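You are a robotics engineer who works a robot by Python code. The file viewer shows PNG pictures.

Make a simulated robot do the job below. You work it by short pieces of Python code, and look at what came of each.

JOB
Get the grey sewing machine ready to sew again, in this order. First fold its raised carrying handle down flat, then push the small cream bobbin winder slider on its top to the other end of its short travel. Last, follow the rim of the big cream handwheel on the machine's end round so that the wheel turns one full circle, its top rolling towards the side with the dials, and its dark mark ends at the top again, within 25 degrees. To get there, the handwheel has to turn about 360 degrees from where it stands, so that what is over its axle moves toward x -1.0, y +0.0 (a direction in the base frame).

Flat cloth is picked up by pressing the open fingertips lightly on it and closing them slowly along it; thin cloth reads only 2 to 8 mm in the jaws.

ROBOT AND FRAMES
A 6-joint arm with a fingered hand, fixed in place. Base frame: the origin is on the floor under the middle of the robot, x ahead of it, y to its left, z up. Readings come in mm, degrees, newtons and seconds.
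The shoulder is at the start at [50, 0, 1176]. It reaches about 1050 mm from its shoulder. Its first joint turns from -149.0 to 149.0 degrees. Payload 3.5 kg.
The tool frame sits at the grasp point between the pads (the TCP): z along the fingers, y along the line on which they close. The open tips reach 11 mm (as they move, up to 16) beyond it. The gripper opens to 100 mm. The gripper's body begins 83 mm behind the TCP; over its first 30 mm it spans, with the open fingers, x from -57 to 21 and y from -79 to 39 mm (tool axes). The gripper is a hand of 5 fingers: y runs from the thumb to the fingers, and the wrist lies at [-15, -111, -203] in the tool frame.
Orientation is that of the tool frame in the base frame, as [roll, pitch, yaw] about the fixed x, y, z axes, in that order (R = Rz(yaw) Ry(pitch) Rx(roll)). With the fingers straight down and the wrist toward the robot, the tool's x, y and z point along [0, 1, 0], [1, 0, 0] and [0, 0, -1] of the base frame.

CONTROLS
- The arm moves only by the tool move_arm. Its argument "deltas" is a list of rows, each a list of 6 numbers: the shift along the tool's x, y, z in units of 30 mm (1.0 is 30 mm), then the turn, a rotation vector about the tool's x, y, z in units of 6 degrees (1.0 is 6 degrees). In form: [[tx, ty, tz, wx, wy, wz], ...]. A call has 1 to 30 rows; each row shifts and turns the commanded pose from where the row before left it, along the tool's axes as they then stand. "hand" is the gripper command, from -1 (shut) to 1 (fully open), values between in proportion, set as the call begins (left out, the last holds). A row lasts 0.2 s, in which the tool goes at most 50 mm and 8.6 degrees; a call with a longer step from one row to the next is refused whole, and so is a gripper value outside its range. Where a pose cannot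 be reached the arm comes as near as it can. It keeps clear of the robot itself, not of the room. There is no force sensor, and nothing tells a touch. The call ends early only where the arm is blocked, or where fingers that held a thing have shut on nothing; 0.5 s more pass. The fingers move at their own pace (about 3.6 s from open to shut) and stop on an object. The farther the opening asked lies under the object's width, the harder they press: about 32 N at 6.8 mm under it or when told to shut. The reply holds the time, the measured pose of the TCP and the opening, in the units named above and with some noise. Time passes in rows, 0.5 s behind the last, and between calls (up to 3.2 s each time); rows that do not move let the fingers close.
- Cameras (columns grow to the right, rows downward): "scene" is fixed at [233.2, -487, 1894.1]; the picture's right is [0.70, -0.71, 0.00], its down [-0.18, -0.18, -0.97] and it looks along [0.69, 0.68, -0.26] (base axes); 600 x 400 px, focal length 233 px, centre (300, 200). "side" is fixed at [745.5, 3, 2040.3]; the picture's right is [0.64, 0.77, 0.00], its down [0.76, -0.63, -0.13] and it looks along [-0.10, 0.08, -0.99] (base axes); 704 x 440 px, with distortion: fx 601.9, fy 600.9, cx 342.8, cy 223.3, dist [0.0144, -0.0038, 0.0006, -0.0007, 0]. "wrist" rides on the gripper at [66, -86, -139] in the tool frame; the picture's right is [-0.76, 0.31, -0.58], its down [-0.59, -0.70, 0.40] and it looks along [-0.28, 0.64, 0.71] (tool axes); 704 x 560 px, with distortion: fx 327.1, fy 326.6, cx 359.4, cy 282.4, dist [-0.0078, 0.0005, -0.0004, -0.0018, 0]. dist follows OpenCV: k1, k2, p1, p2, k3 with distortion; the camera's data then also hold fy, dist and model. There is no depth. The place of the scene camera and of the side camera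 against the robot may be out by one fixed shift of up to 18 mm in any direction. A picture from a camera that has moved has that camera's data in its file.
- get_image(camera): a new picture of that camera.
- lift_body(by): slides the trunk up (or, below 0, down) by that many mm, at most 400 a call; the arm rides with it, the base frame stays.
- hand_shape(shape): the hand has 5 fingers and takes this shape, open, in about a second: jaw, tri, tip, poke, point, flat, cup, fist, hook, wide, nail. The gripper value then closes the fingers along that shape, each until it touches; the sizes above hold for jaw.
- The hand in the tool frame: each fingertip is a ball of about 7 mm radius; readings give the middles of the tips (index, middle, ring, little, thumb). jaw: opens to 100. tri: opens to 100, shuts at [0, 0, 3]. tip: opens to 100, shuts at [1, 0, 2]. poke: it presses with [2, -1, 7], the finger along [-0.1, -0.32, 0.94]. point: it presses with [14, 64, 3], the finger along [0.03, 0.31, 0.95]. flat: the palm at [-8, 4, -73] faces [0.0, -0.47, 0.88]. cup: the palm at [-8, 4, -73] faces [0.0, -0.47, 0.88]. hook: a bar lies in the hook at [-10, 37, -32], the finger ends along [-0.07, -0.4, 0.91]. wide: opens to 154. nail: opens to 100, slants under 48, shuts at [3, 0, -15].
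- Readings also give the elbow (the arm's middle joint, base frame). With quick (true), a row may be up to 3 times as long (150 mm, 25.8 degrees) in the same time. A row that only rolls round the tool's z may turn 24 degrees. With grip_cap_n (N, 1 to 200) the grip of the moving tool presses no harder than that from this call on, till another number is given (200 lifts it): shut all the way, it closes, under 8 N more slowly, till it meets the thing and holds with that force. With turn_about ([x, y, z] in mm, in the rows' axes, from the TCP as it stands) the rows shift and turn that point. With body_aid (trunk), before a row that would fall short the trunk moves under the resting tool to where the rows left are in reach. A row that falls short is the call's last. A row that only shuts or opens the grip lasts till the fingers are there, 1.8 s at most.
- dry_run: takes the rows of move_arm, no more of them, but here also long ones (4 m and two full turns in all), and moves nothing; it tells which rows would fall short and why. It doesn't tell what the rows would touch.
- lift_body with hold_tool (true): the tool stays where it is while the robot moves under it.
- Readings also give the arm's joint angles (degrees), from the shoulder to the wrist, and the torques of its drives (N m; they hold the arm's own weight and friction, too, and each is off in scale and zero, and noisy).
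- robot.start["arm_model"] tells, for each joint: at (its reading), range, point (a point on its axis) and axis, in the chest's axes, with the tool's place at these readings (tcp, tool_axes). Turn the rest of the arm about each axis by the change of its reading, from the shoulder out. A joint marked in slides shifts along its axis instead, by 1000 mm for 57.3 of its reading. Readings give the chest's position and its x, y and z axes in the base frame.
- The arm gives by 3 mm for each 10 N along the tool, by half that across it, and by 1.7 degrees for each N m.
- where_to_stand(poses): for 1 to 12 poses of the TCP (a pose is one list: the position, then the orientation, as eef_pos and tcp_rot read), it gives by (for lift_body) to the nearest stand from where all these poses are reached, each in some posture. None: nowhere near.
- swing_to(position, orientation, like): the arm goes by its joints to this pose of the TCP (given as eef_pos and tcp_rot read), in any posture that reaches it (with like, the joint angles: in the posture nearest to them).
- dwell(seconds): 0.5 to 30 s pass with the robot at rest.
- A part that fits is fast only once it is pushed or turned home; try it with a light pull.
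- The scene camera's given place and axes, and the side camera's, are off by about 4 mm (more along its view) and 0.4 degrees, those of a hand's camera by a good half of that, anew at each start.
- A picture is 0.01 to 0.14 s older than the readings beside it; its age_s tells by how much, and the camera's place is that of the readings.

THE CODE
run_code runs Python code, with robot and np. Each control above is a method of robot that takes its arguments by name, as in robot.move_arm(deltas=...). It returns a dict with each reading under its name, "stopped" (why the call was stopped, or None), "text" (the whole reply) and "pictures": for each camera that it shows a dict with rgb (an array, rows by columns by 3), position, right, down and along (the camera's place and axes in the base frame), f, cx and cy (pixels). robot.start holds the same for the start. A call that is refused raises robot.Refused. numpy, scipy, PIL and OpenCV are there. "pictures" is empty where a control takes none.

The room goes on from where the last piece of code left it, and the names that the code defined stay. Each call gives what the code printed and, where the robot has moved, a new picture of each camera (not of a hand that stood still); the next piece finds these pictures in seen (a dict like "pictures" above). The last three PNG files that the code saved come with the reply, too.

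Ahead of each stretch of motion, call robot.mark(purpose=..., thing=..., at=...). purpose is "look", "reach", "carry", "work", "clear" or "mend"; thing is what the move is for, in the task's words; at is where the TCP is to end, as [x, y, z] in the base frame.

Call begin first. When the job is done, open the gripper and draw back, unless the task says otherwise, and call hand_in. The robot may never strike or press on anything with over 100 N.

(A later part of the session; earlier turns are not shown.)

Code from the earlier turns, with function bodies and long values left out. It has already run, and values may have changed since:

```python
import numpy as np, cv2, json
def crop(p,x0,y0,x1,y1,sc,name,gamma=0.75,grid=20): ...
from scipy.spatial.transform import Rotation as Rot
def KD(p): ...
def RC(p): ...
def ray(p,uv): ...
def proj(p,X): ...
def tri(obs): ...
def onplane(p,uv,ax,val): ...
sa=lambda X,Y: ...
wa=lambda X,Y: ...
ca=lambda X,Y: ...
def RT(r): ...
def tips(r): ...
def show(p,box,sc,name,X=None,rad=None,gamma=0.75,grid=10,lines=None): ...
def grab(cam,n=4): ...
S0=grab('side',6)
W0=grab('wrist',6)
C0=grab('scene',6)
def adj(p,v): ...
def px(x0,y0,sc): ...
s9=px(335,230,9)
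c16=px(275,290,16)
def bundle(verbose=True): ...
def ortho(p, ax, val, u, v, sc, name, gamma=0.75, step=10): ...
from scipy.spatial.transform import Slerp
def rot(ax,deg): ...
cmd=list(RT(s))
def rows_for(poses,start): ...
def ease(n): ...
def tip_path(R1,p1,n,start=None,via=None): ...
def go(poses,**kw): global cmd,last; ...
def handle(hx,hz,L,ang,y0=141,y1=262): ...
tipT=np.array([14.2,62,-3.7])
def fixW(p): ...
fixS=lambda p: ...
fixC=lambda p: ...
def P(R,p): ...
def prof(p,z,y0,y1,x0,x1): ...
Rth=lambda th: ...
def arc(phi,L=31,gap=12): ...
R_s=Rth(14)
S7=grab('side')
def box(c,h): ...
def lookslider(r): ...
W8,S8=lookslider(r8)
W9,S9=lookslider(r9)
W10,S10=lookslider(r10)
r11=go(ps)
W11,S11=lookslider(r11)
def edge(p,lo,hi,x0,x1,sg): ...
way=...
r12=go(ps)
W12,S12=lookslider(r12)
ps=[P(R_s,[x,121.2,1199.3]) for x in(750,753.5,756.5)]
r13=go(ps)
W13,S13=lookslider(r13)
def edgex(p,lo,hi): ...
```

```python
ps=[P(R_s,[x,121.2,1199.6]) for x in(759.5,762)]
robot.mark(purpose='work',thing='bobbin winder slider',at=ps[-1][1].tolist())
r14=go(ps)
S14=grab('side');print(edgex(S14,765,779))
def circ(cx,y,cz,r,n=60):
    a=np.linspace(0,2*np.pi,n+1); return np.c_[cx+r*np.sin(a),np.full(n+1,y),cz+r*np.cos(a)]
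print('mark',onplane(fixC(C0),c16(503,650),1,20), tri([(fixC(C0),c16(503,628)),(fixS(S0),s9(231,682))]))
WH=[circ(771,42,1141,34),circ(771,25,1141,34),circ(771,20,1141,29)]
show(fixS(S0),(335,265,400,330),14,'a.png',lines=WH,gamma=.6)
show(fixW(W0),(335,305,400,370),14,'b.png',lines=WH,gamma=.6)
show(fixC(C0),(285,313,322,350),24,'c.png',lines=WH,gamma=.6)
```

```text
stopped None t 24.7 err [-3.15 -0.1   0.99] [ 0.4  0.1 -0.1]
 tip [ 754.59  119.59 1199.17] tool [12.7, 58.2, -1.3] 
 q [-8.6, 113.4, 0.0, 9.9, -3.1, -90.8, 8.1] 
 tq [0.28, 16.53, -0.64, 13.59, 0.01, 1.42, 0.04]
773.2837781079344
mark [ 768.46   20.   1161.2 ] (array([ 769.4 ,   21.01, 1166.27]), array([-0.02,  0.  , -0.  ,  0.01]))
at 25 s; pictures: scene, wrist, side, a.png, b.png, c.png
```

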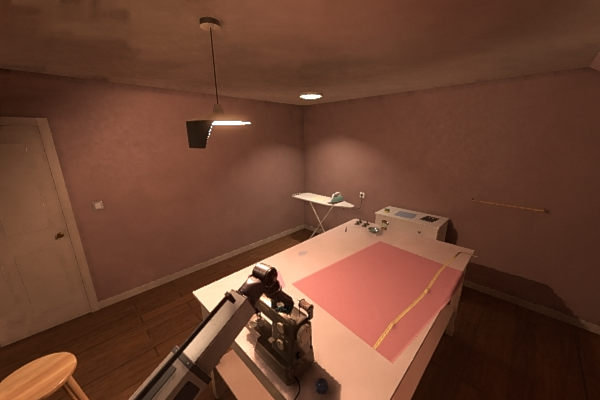

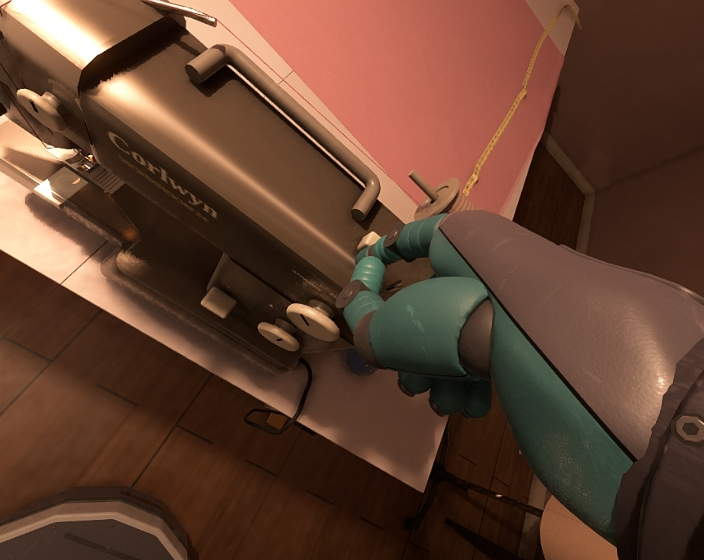

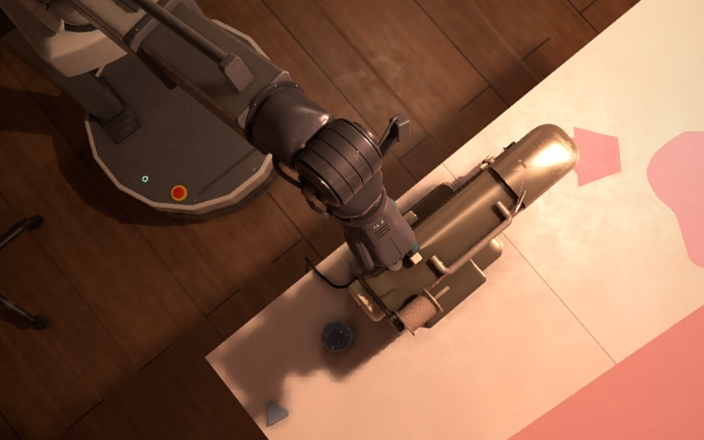

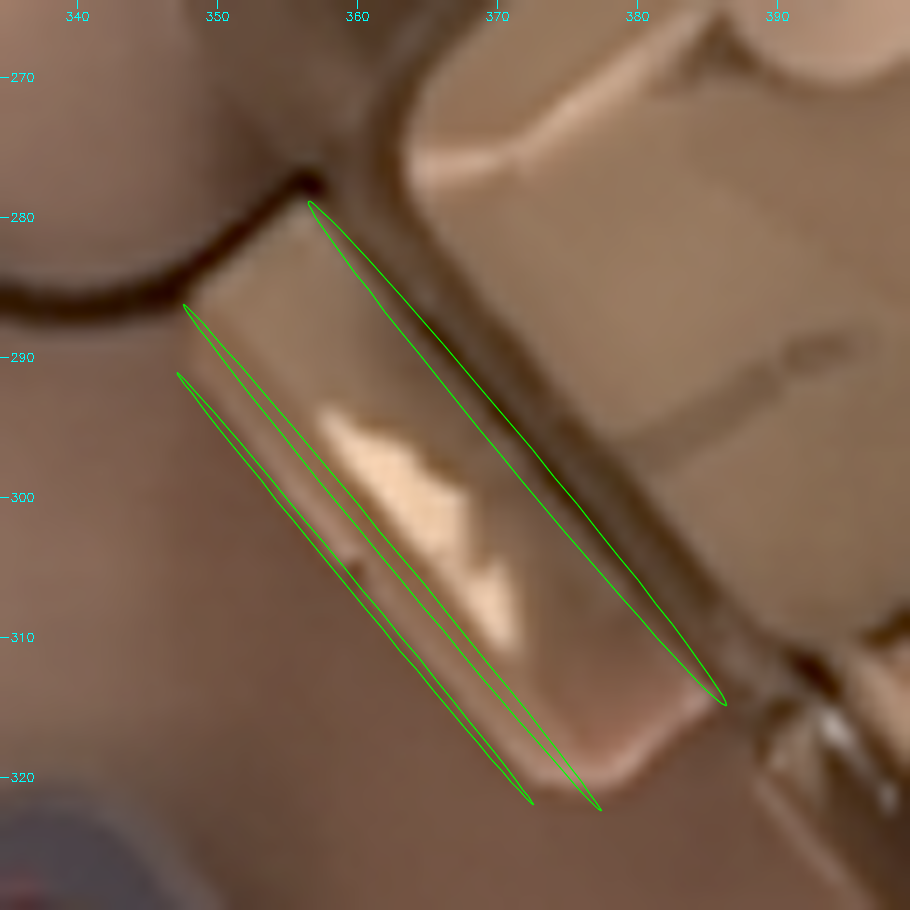

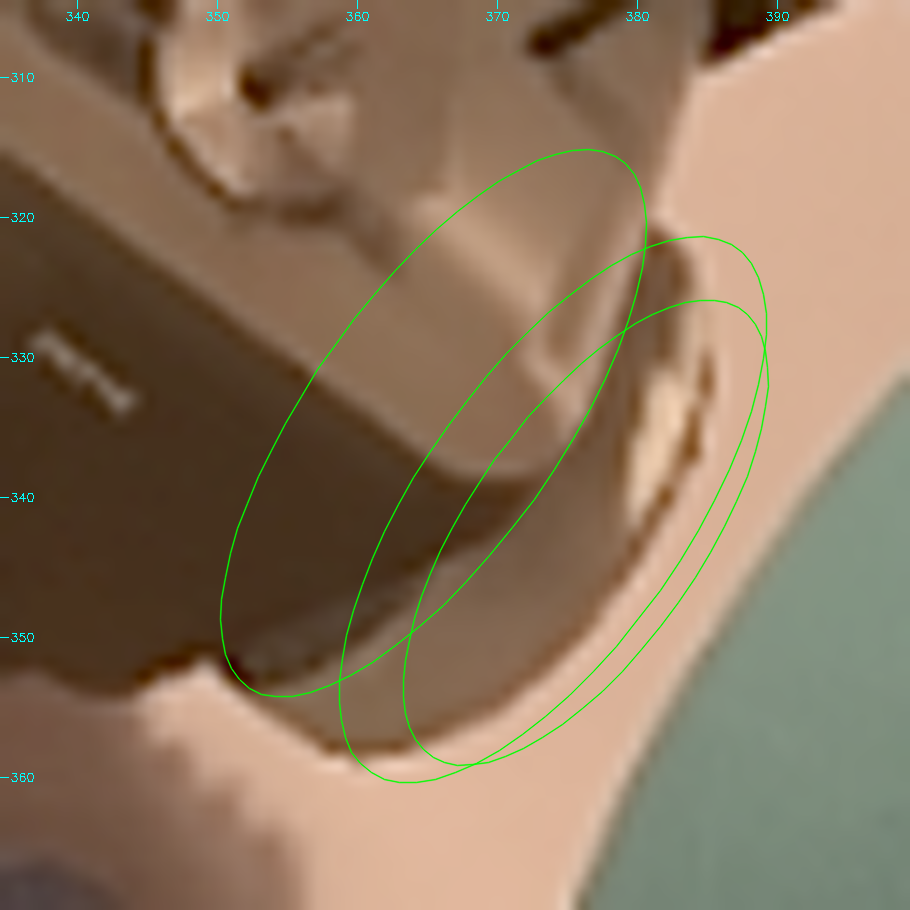

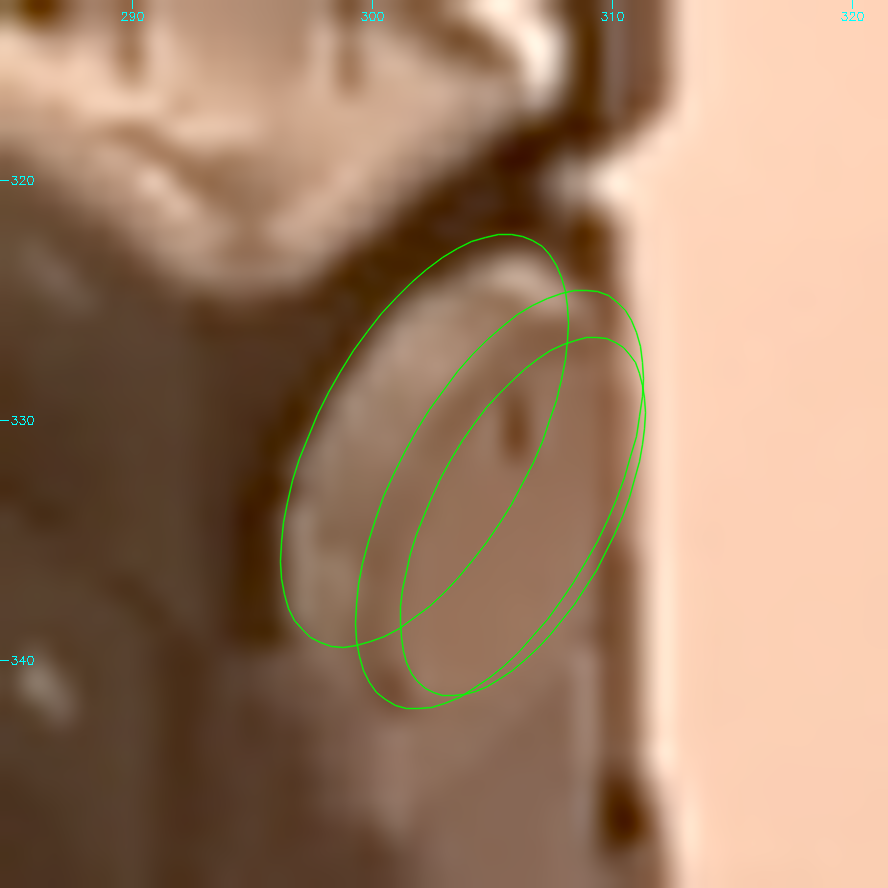

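```python
print('pin top',onplane(fixC(C0),c16(392,270),1,70.5))
R_w=rot([1,0,0],90)@Rth(24)
print(R_w)
# crude hand cloud in the tool frame: (point, radius)
HP=[(tipT,7),([12,53,-28],9),([11,38,-50],11),([17,38,-22],9),([17,15,-20],11),([15,-10,-45],18)]
for x in(-10,-28,-48):
    HP+=[([x,28,-35],12),([x,5,-22],11),([x,-18,-38],9),([x,20,-70],16)]
HP+=[([-15,-20,-100],50),([-15,-65,-145],50),([-15,-111,-203],65),([66,-86,-139],30)]
HPp=np.array([h[0] for h in HP],float);HPr=np.array([h[1] for h in HP])
BOX={'body':([733,45,900],[812,380,1191]),'pin':([778,67,1190],[785,74,1250]),'spindle':([750,91,1190],[757,98,1210]),'spool':([803,35,1170],[850,130,1232]),'wheel':([737,22,1106],[804,45,1172]),'slider':([761,114,1190],[774,128,1204]),'dials':([705,90,1040],[735,190,1175]),'table':([650,-300,800],[1500,1500,940])}
def clear(poses,start=None):
    prev=start or cmd
    for i,(R,t) in enumerate(poses):
        best={}
        for u in(.5,1):
            Q=(HPp@R.T+t)*u+(HPp@prev[0].T+prev[1])*(1-u)
            for k,(lo,hi) in BOX.items():
                d=np.linalg.norm(np.maximum(np.maximum(lo-Q,Q-hi),0),axis=1)-HPr; best[k]=min(best.get(k,1e9),d.min())
        prev=(R,t); print(i,t+R@tipT,[(k,round(float(v))) for k,v in sorted(best.items(),key=lambda a:a[1])[:3]])
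def bez(ctrl,u):
    c=[np.array(x,float) for x in ctrl]
    while len(c)>1: c=[a*(1-u)+b*u for a,b in zip(c,c[1:])]
    return c[0]
ps=[P(R_s,[754,121.2,1201]),P(R_s,[747,121,1210])]
n=19;sl=Slerp([0,1],Rot.from_matrix([R_s,R_w]))
ctrl=[[747,121,1210],[725,118,1275],[715,-45,1265],[738,-35,1145],[746,2,1139]]
for i in range(1,n+1):
    u=i/n; e=u*u*(3-2*u); v=min(1,u*1.08); v=v*v*(3-2*v)
    ps.append(P(sl(v).as_matrix(),bez(ctrl,.5*u+.5*e)))
clear(ps)
rw=np.array(rows_for(ps,cmd));print(np.linalg.norm(rw[:,:3],axis=1)*30,np.linalg.norm(rw[:,3:],axis=1)*6)
print(robot.dry_run(deltas=rows_for(ps+[P(R_w,[770-25*np.cos(a),18,1139-25*np.sin(a)]) for a in np.radians([0,45,90,135,180,225,270,315])],cmd))['text'])
```

```text
pin top [ 782.09   70.5  1232.28]
[[ 0.    0.91 -0.41]
 [ 0.    0.41  0.91]
 [ 1.   -0.   -0.  ]]
0 [ 754.   121.2 1201. ] [('slider', -4), ('body', 2), ('spindle', 16)]
1 [ 747.  121. 1210.] [('slider', 4), ('body', 8), ('spindle', 16)]
2 [ 744.4   119.79 1217.47] [('slider', 11), ('body', 16), ('spindle', 16)]
3 [ 741.37  116.14 1225.58] [('spindle', 17), ('slider', 18), ('body', 24)]
4 [ 738.13  109.34 1233.38] [('spindle', 19), ('slider', 26), ('body', 31)]
5 [ 734.92   99.1  1239.94] [('spindle', 24), ('slider', 35), ('body', 39)]
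6 [ 731.99   85.68 1244.39] [('spindle', 29), ('pin', 40), ('body', 44)]
7 [ 729.56   69.79 1246.04] [('spindle', 35), ('pin', 40), ('body', 47)]
8 [ 727.83   52.51 1244.45] [('pin', 43), ('spindle', 44), ('body', 47)]
9 [ 726.92   35.11 1239.49] [('body', 43), ('pin', 49), ('spindle', 54)]
10 [ 726.88   18.88 1231.32] [('body', 41), ('wheel', 53), ('pin', 58)]
11 [ 727.7     4.93 1220.47] [('body', 41), ('wheel', 45), ('pin', 68)]
12 [ 729.27   -5.91 1207.7 ] [('wheel', 39), ('body', 44), ('spool', 76)]
13 [ 731.42  -13.23 1193.99] [('wheel', 35), ('body', 49), ('spool', 78)]
14 [ 733.95  -17.01 1180.39] [('wheel', 33), ('body', 53), ('spool', 79)]
15 [ 736.62  -17.59 1167.88] [('wheel', 32), ('body', 55), ('spool', 78)]
16 [ 739.2   -15.6  1157.28] [('wheel', 31), ('body', 54), ('spool', 75)]
17 [ 741.53  -11.84 1149.11] [('wheel', 27), ('body', 50), ('spool', 73)]
18 [ 743.46   -7.15 1143.53] [('wheel', 22), ('body', 45), ('spool', 71)]
19 [ 744.95   -2.32 1140.33] [('wheel', 17), ('body', 40), ('spool', 68)]
20 [ 746.    2. 1139.] [('wheel', 13), ('body', 36), ('spool', 66)]
[ 8.12 11.4   7.91  9.32 11.04 13.14 15.4  17.45 18.98 19.86 20.05 19.67 18.85 17.69 16.25 14.52 12.52 10.34  8.1   6.06  4.64] [0.   0.   0.84 2.4  3.75 4.91 5.86 6.62 7.18 7.54 7.69 7.65 7.41 6.97 6.34 5.5  4.46 3.22 1.79 0.3  0.  ]
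every row is in reach
fingertips at the last pose, as now bent (base frame): [[747.0, 18.0, 1156.0], [695.0, -52.0, 1132.0], [694.0, -58.0, 1119.0], [697.0, -61.0, 1108.0], [731.0, -14.0, 1160.0]]
at 25 s; pictures: scene, wrist, side
```

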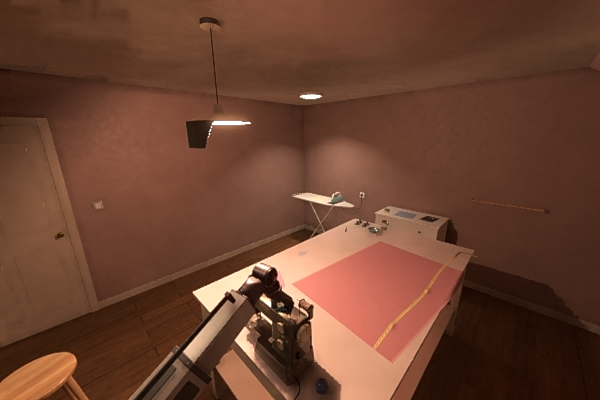

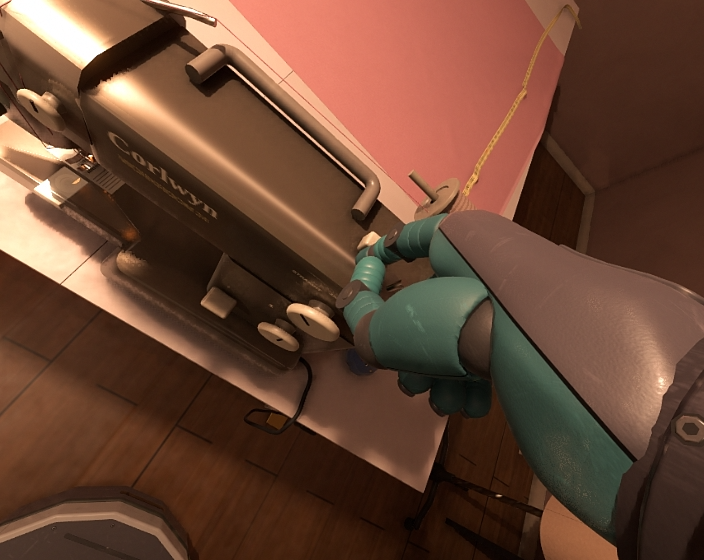

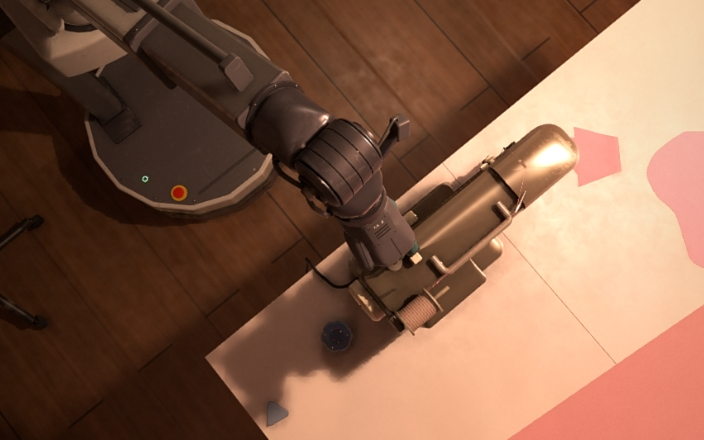

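```python
robot.mark(purpose='reach',thing='handwheel',at=ps[-1][1].tolist())
r15=go(ps);print(r15['text'])
W15=grab('wrist');S15=grab('side');C15=grab('scene')
WH=[circ(770.3,42,1139,33),circ(770.3,26,1139,33),circ(770.3,22,1139,28)]
show(fixW(W15),(290,150,430,290),7,'a.png',tips(r15)[:1],7,lines=WH,gamma=.55)
show(fixS(S15),(300,230,440,350),7,'b.png',tips(r15)[:1],7,lines=WH,gamma=.6)
ortho(fixW(W15),1,22,(0,715,825),(2,1195,1085),9,'c.png',.55);
```

```text
stopped None t 29.9 err [-1.16  0.24 -0.9 ] [-0.1  -0.02  0.  ]
 tip [ 746.04    2.03 1137.58] tool [13.7, 63.0, -4.4] 
 q [22.0, 84.3, 0.0, 10.9, 89.1, -99.0, -5.7] 
 tq [0.1, 18.82, -0.17, -2.38, 1.2, -0.01, -0.07]
clock: 29.9
eef_pos: [686.7, -19.6, 1123.9]
tcp_rot: [-166.2, -89.9, 100.2]
gripper_width: 93.2
shape: point
fingertips: [[13.7, 63.0, -4.4], [-9.4, -19.2, -45.0], [-23.3, -21.8, -49.9], [-34.2, -20.1, -53.9], [18.7, 30.2, -25.3]]
joint angles: [22.0, 84.3, 0.0, 10.9, 89.1, -99.0, -5.7]
joint torques: [0.1, 18.82, -0.17, -2.38, 1.2, -0.01, -0.07]
elbow: [578.5, -213.0, 1119.7]
joints allow a turn about the tool's z of: [70.0, -50.0]
trunk travel left (down, up): [-671.0, 39.0]
chest position: [-0.7, 1.0, 1175.5]
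chest axes: [[1.0, 0.0, 0.0005], [0.0, 1.0, -0.0002], [-0.0005, 0.0002, 1.0]]
at 30 s; pictures: scene, wrist, side, a.png, b.png, c.png
```

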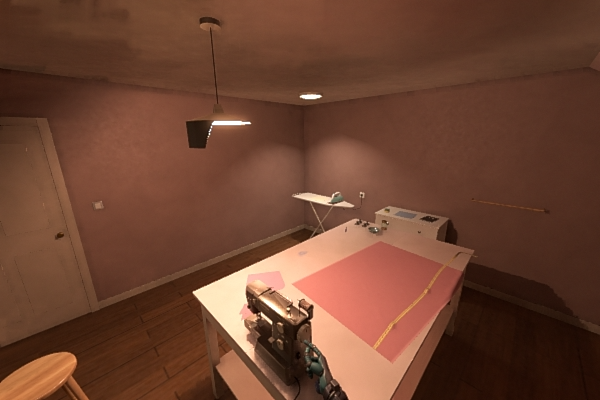

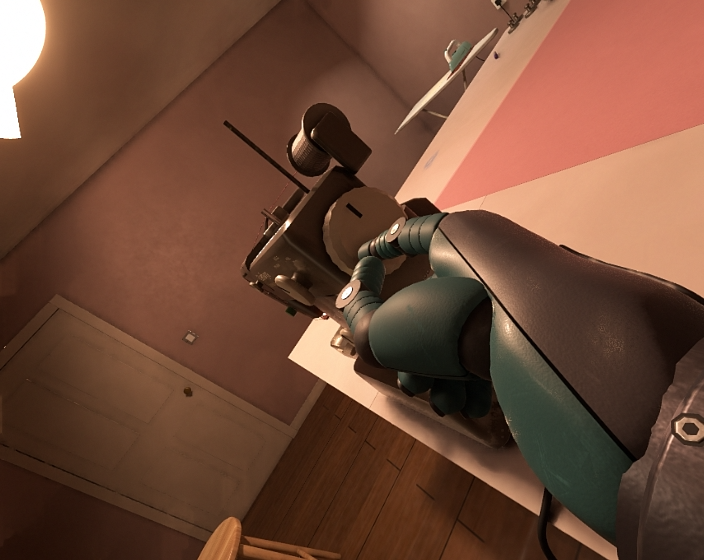

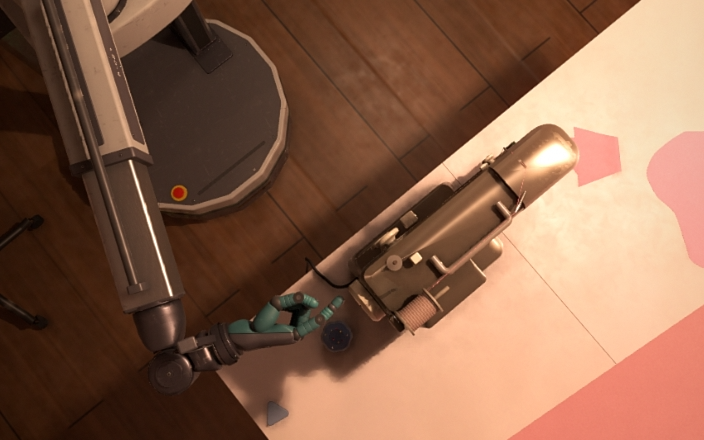

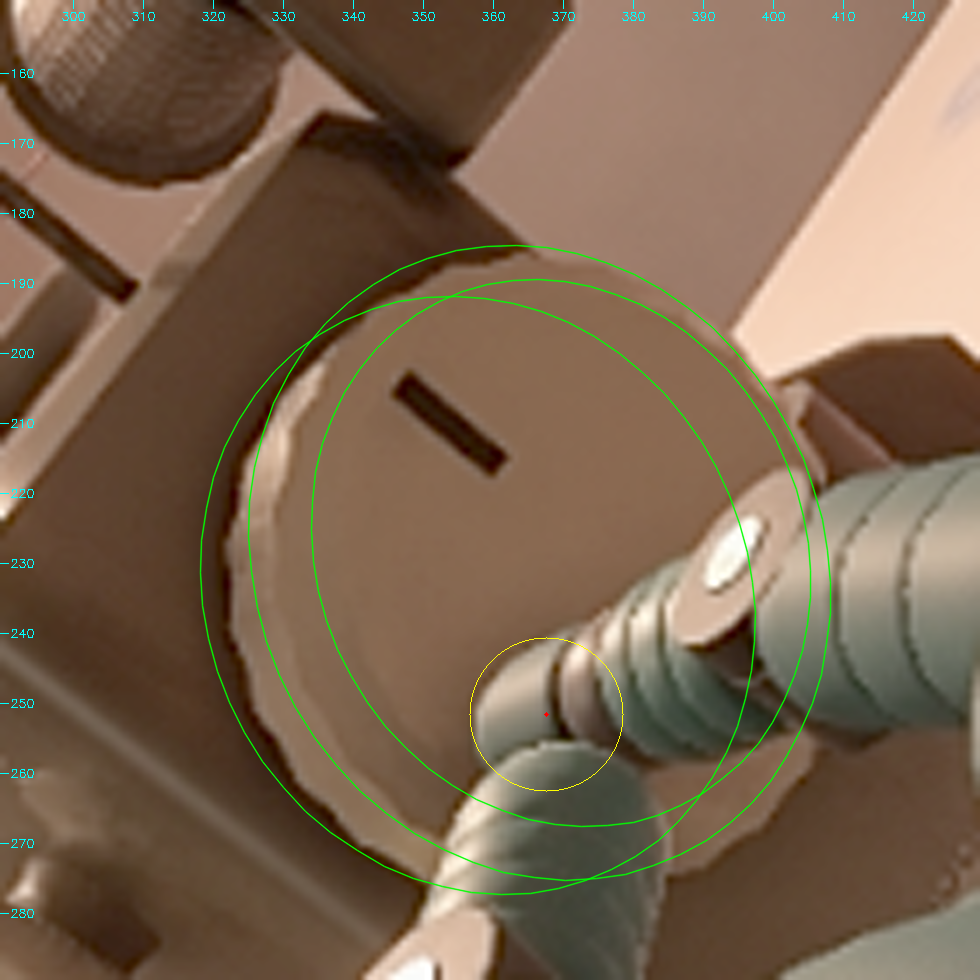

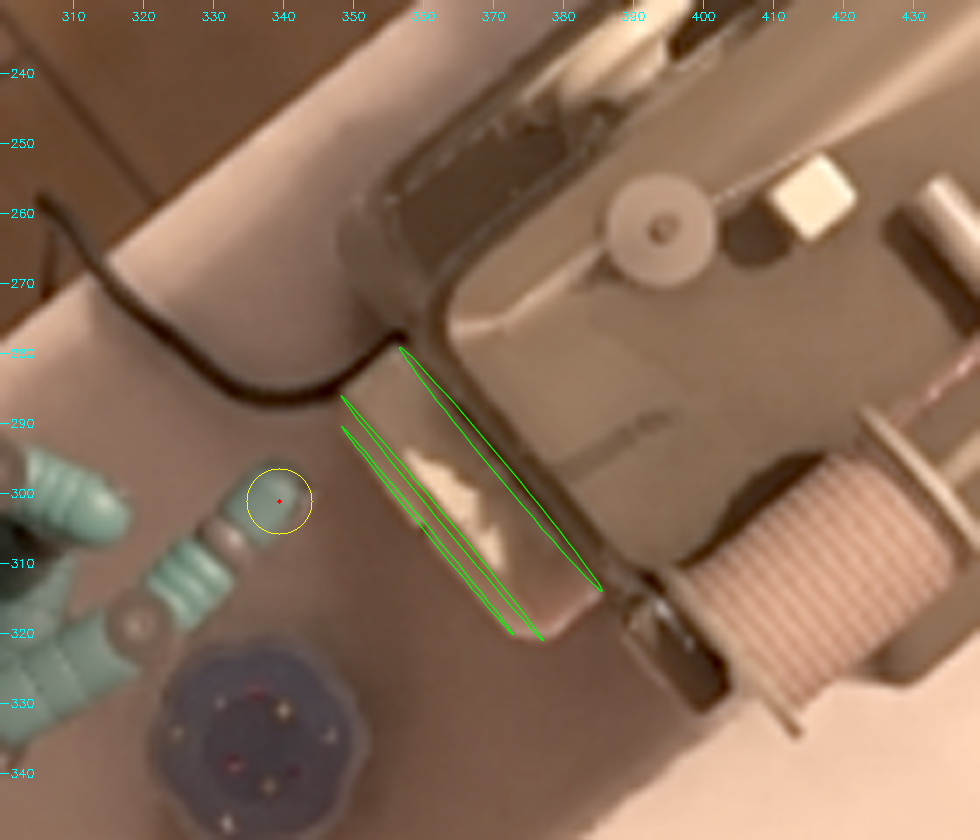

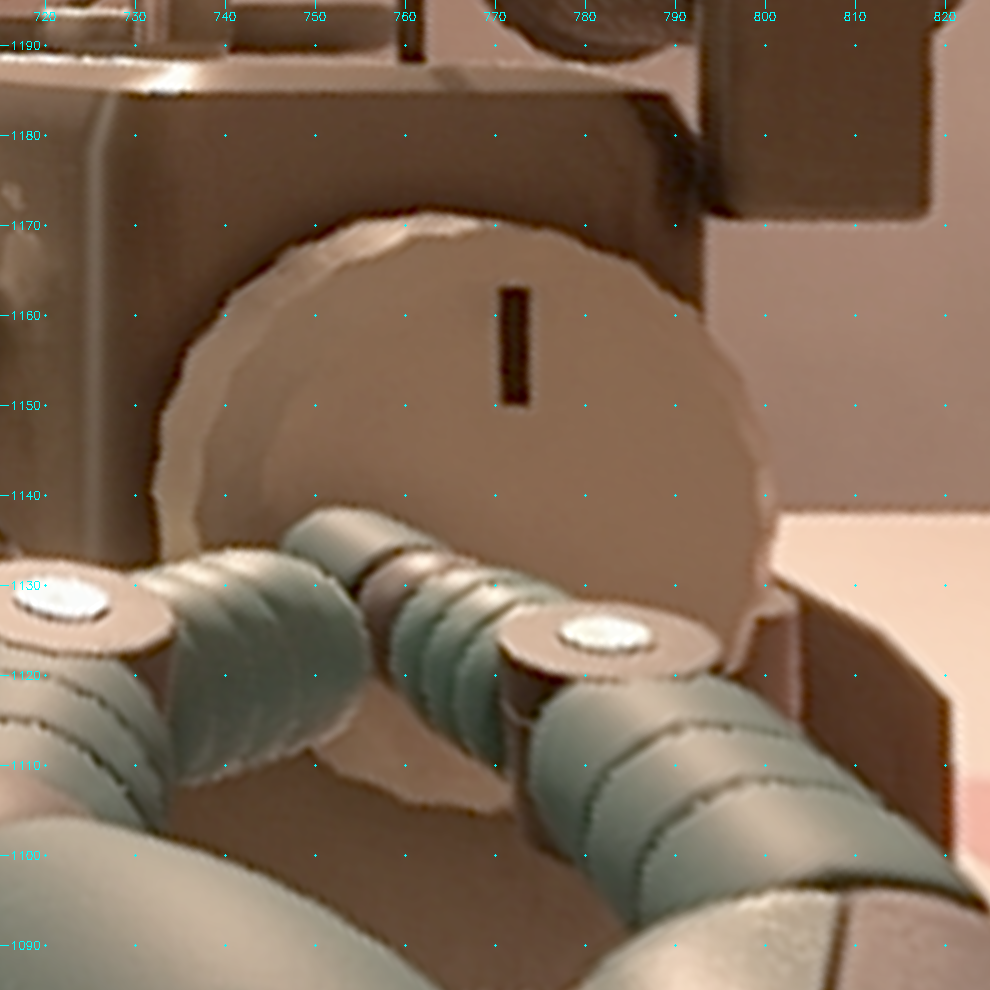

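```python
WC=np.array([771,1138.2]);WR=24.5
def wp(a,y,r=None):
    r=r or WR; a=np.radians(a); return P(R_w,[WC[0]-r*np.cos(a),y,WC[1]-r*np.sin(a)])
ps=[wp(0,y) for y in(7,12,15.5,17.5,19)]
robot.mark(purpose='reach',thing='handwheel',at=ps[-1][1].tolist())
r16=go(ps)
def lookwheel(r):
    W_=grab('wrist');S_=grab('side')
    ortho(fixW(W_),1,22,(0,720,820),(2,1187,1087),8,'a.png',.55)
    show(fixS(S_),(300,250,420,370),7,'b.png',tips(r)[:1],7,gamma=.6)
    return W_,S_
W16,S16=lookwheel(r16)
```

```text
stopped None t 31.4 err [ 0.64 -3.06 -0.9 ] [ 0.29 -0.07 -0.9 ]
 tip [ 746.65   15.58 1136.88] tool [13.6, 61.5, -2.8] 
 q [20.9, 84.1, 0.0, 10.5, 89.6, -96.9, -5.9] 
 tq [-6.49, 17.77, -0.05, -4.84, 0.94, -0.53, -0.06]
at 31 s; pictures: scene, wrist, side, a.png, b.png
```

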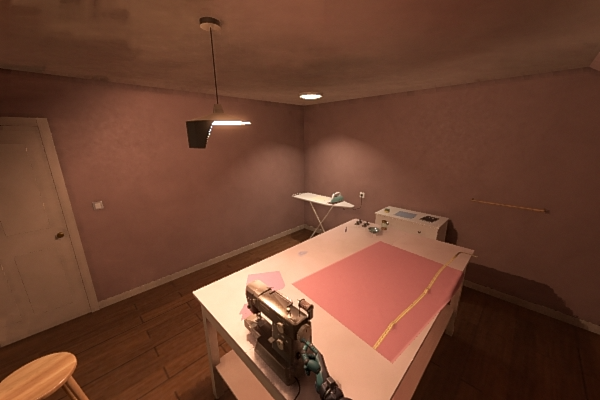

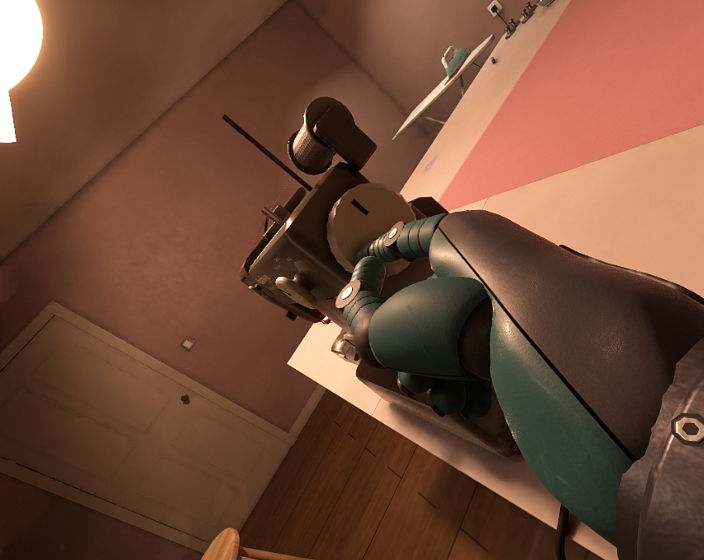

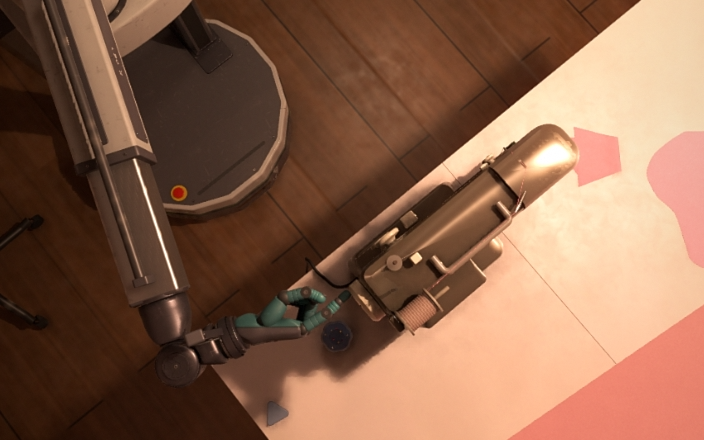

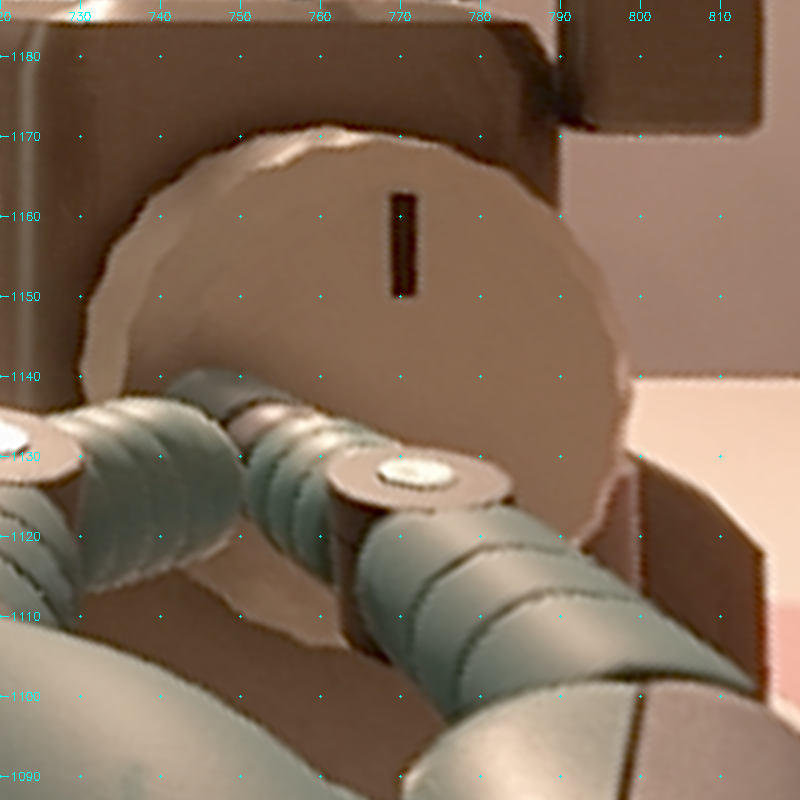

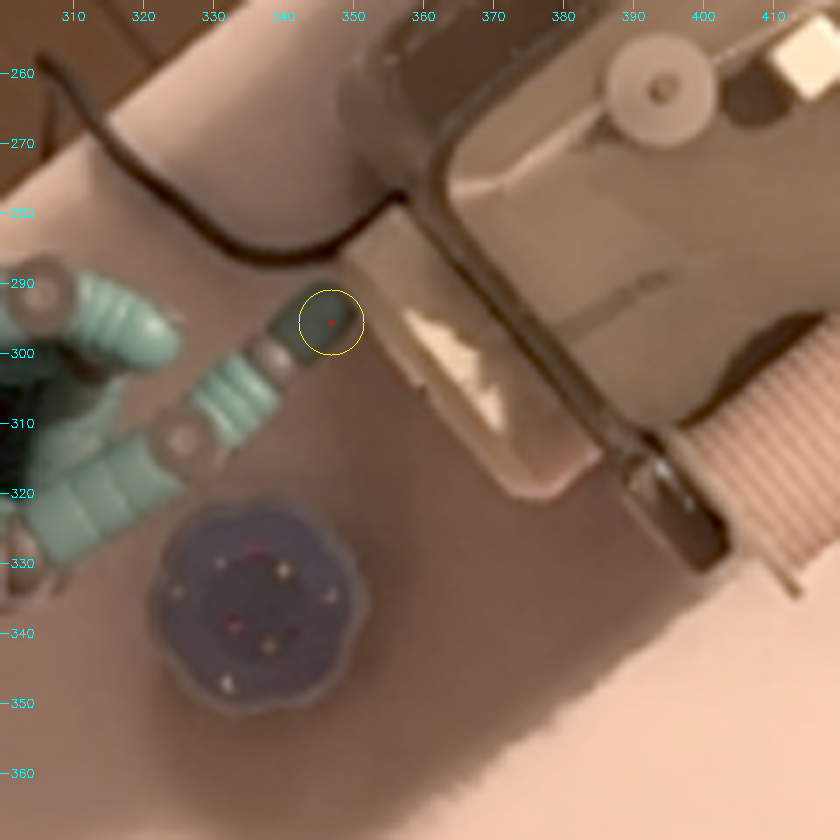

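```python
WC=np.array([771.4,1138.2]);WR=24.7
ps=[wp(a,19) for a in(7,18,31,45,60)]
robot.mark(purpose='work',thing='handwheel',at=ps[-1][1].tolist())
r17=go(ps)
W17,S17=lookwheel(r17)
def markangle(W_):
    im=ortho(fixW(W_),1,21.5,(0,735,807),(2,1173,1101),8,None,1,0).astype(float)
    g=im.mean(2); yy,xx=np.mgrid[:g.shape[0],:g.shape[1]]; X_=735+xx/8-771;Z_=1173-yy/8-1137
    from scipy import ndimage as ni
    ins=np.hypot(X_,Z_)<30
    lab,n=ni.label((g<0.5*np.percentile(g[ins],70))&ins); out=[]
    for i in range(1,n+1):
        m=lab==i;A=m.sum()/64
        if 15<A<70:
            c=np.array([X_[m].mean(),Z_[m].mean()]);w,v=np.linalg.eigh(np.cov(X_[m],Z_[m]));d=v[:,1]*np.sign(v[:,1]@c)
            out.append(dict(area=round(A),r=round(np.hypot(*c),1),pos=round(np.degrees(np.arctan2(-c[0],c[1])),1),dir=round(np.degrees(np.arctan2(-d[0],d[1])),1)))
    return out
print(markangle(W16),markangle(W17))
```

```text
stopped None t 32.9 err [-0.01 -2.06  0.99] [ 0.55 -0.23 -1.  ]
 tip [ 758.55   16.42 1117.64] tool [13.6, 61.5, -2.8] 
 q [20.5, 82.4, 0.0, 11.3, 89.7, -96.6, -7.7] 
 tq [-5.3, 17.58, 0.07, -5.58, 0.4, -0.44, 0.0]
[{'area': 42, 'r': np.float64(19.6), 'pos': np.float64(2.6), 'dir': np.float64(0.4)}] [{'area': 40, 'r': np.float64(21.1), 'pos': np.float64(54.3), 'dir': np.float64(52.2)}, {'area': 22, 'r': np.float64(28.9), 'pos': np.float64(-129.0), 'dir': np.float64(141.6)}]
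at 33 s; pictures: scene, wrist, side, a.png, b.png
```

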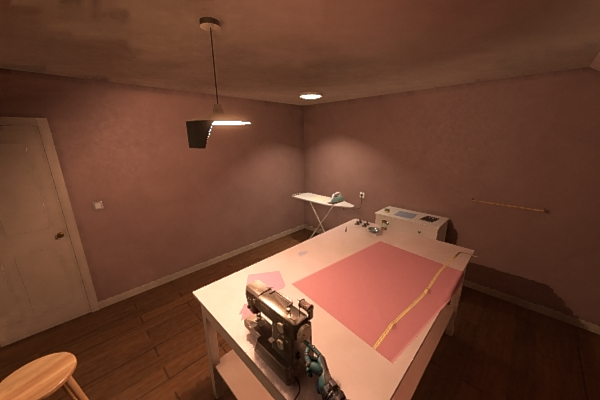

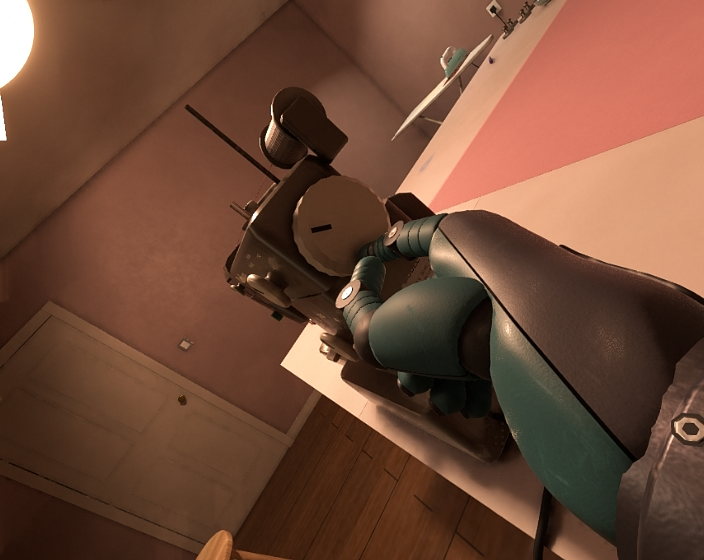

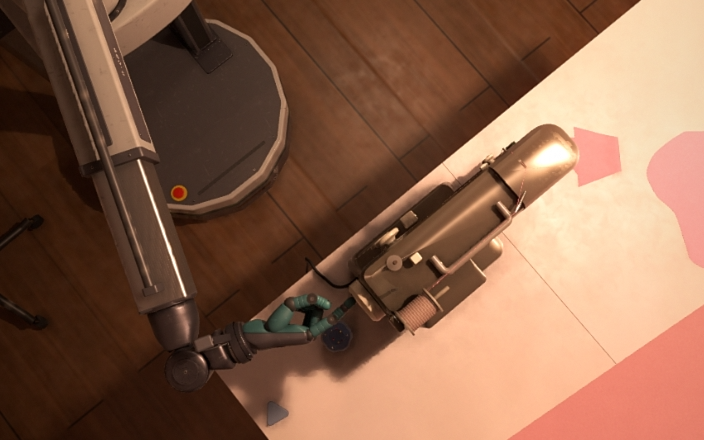

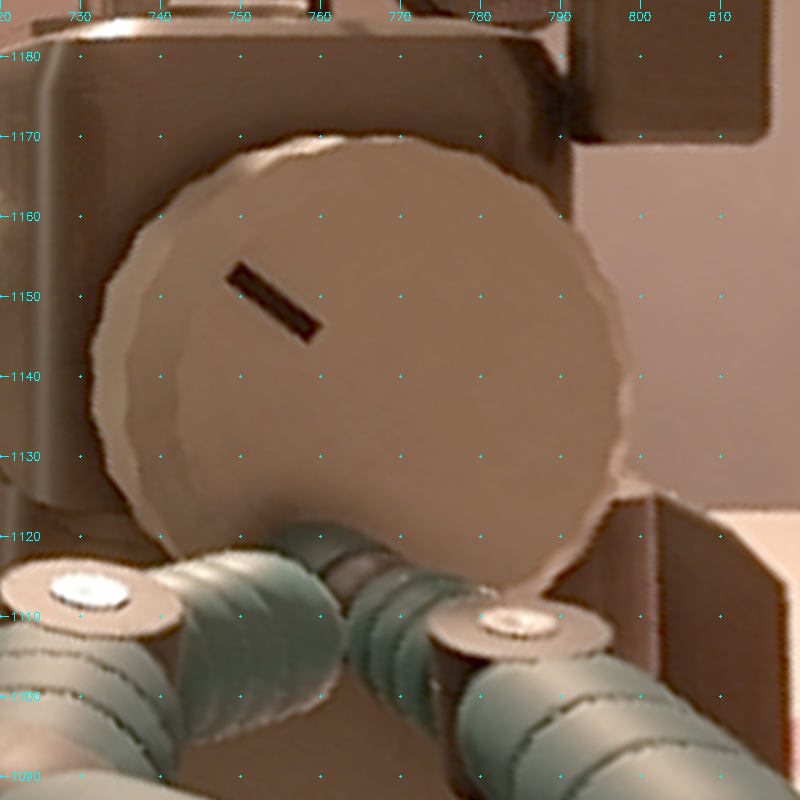

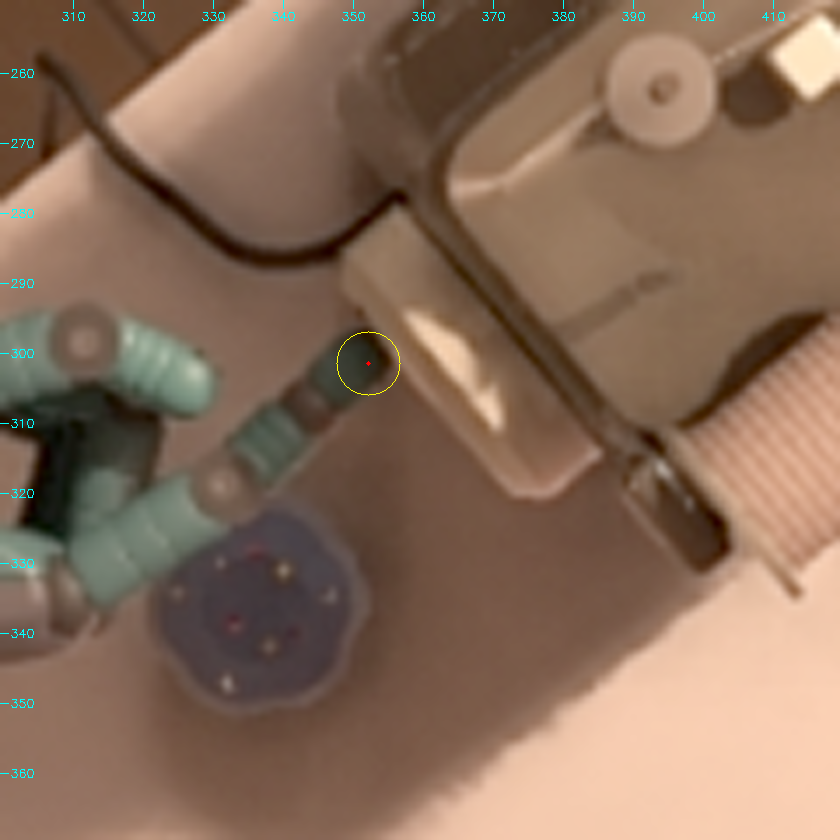

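```python
ps=[wp(a,19) for a in list(np.linspace(70,352,22))+[362,367]]
robot.mark(purpose='work',thing='handwheel',at=ps[-1][1].tolist())
r18=go(ps)
W18,S18=lookwheel(r18)
print(markangle(W18))
```

```text
stopped None t 38.2 err [-1.94 -0.76 -0.59] [ 0.18 -0.09 -0.2 ]
 tip [ 738.48   18.19 1129.65] tool [9.1, 56.1, -0.9] 
 q [20.7, 83.9, 0.0, 10.6, 89.4, -97.6, -6.2] 
 tq [-2.24, 19.05, 0.11, 1.04, 1.33, 1.04, 0.05]
[{'area': 44, 'r': np.float64(19.9), 'pos': np.float64(-48.7), 'dir': np.float64(-41.4)}]
at 38 s; pictures: scene, wrist, side, a.png, b.png
```

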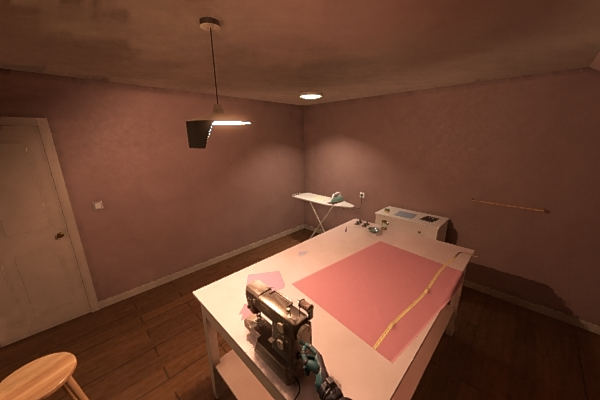

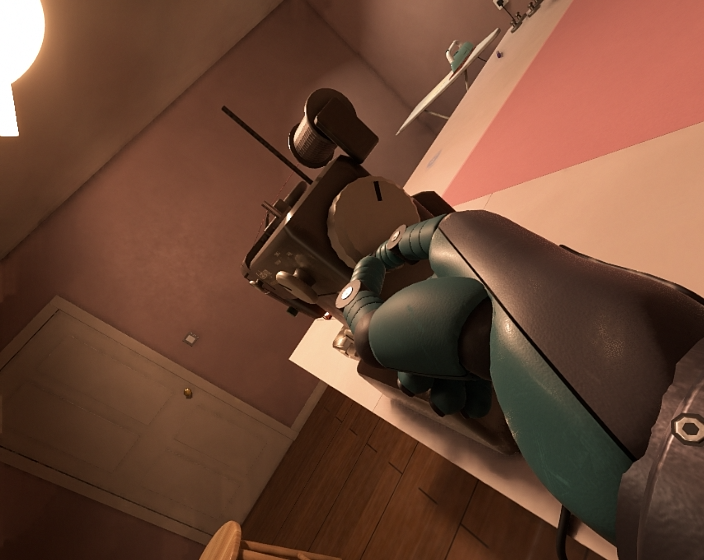

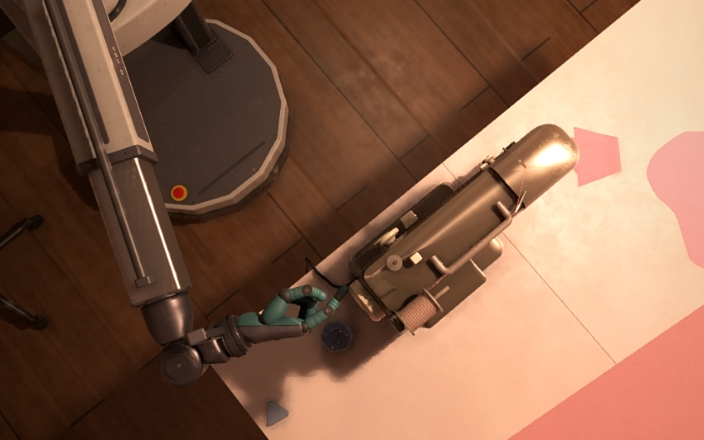

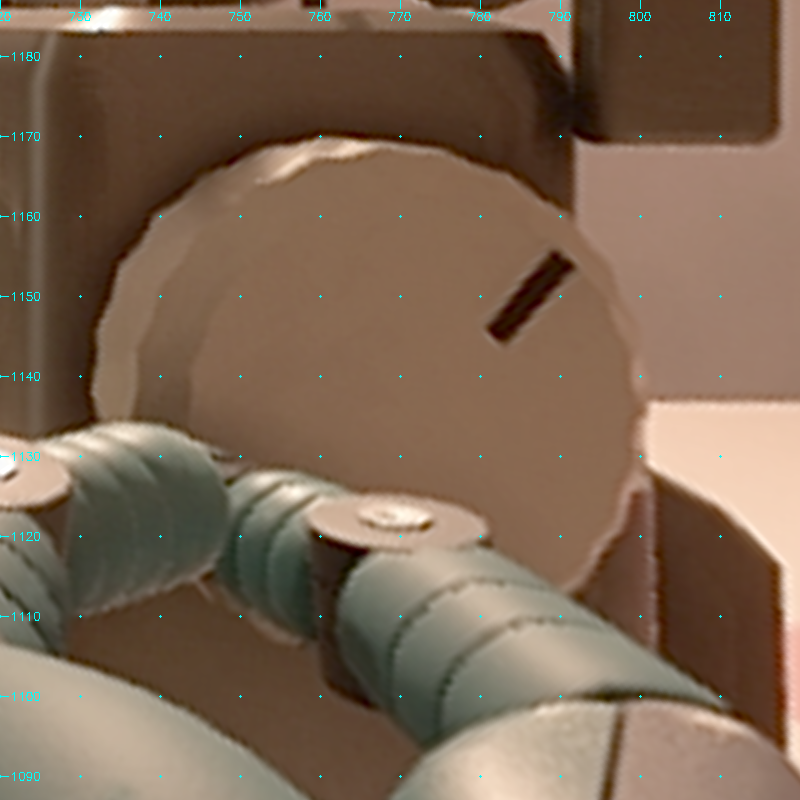

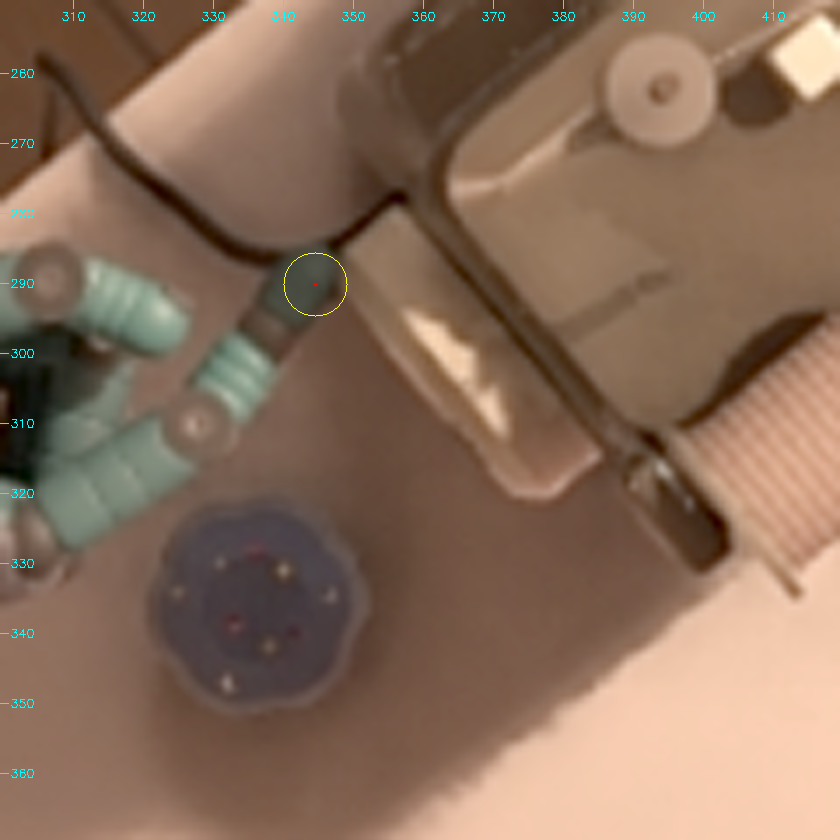

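```python
ps=[wp(a,19.3) for a in(374,384,395,405,412)]
robot.mark(purpose='work',thing='handwheel',at=ps[-1][1].tolist())
r19=go(ps)
W19,S19=lookwheel(r19)
print(markangle(W19))
```

```text
stopped None t 39.7 err [-2.05 -3.46 -2.34] [-0.1   0.59 -0.4 ]
 tip [ 756.3    15.74 1108.44] tool [6.9, 63.9, -4.2] 
 q [20.6, 82.4, 0.0, 11.1, 88.9, -97.1, -7.1] 
 tq [-5.75, 26.38, -0.43, -1.29, 3.67, 0.72, -0.19]
[{'area': 41, 'r': np.float64(18.9), 'pos': np.float64(49.1), 'dir': np.float64(48.8)}]
at 40 s; pictures: scene, wrist, side, a.png, b.png
```

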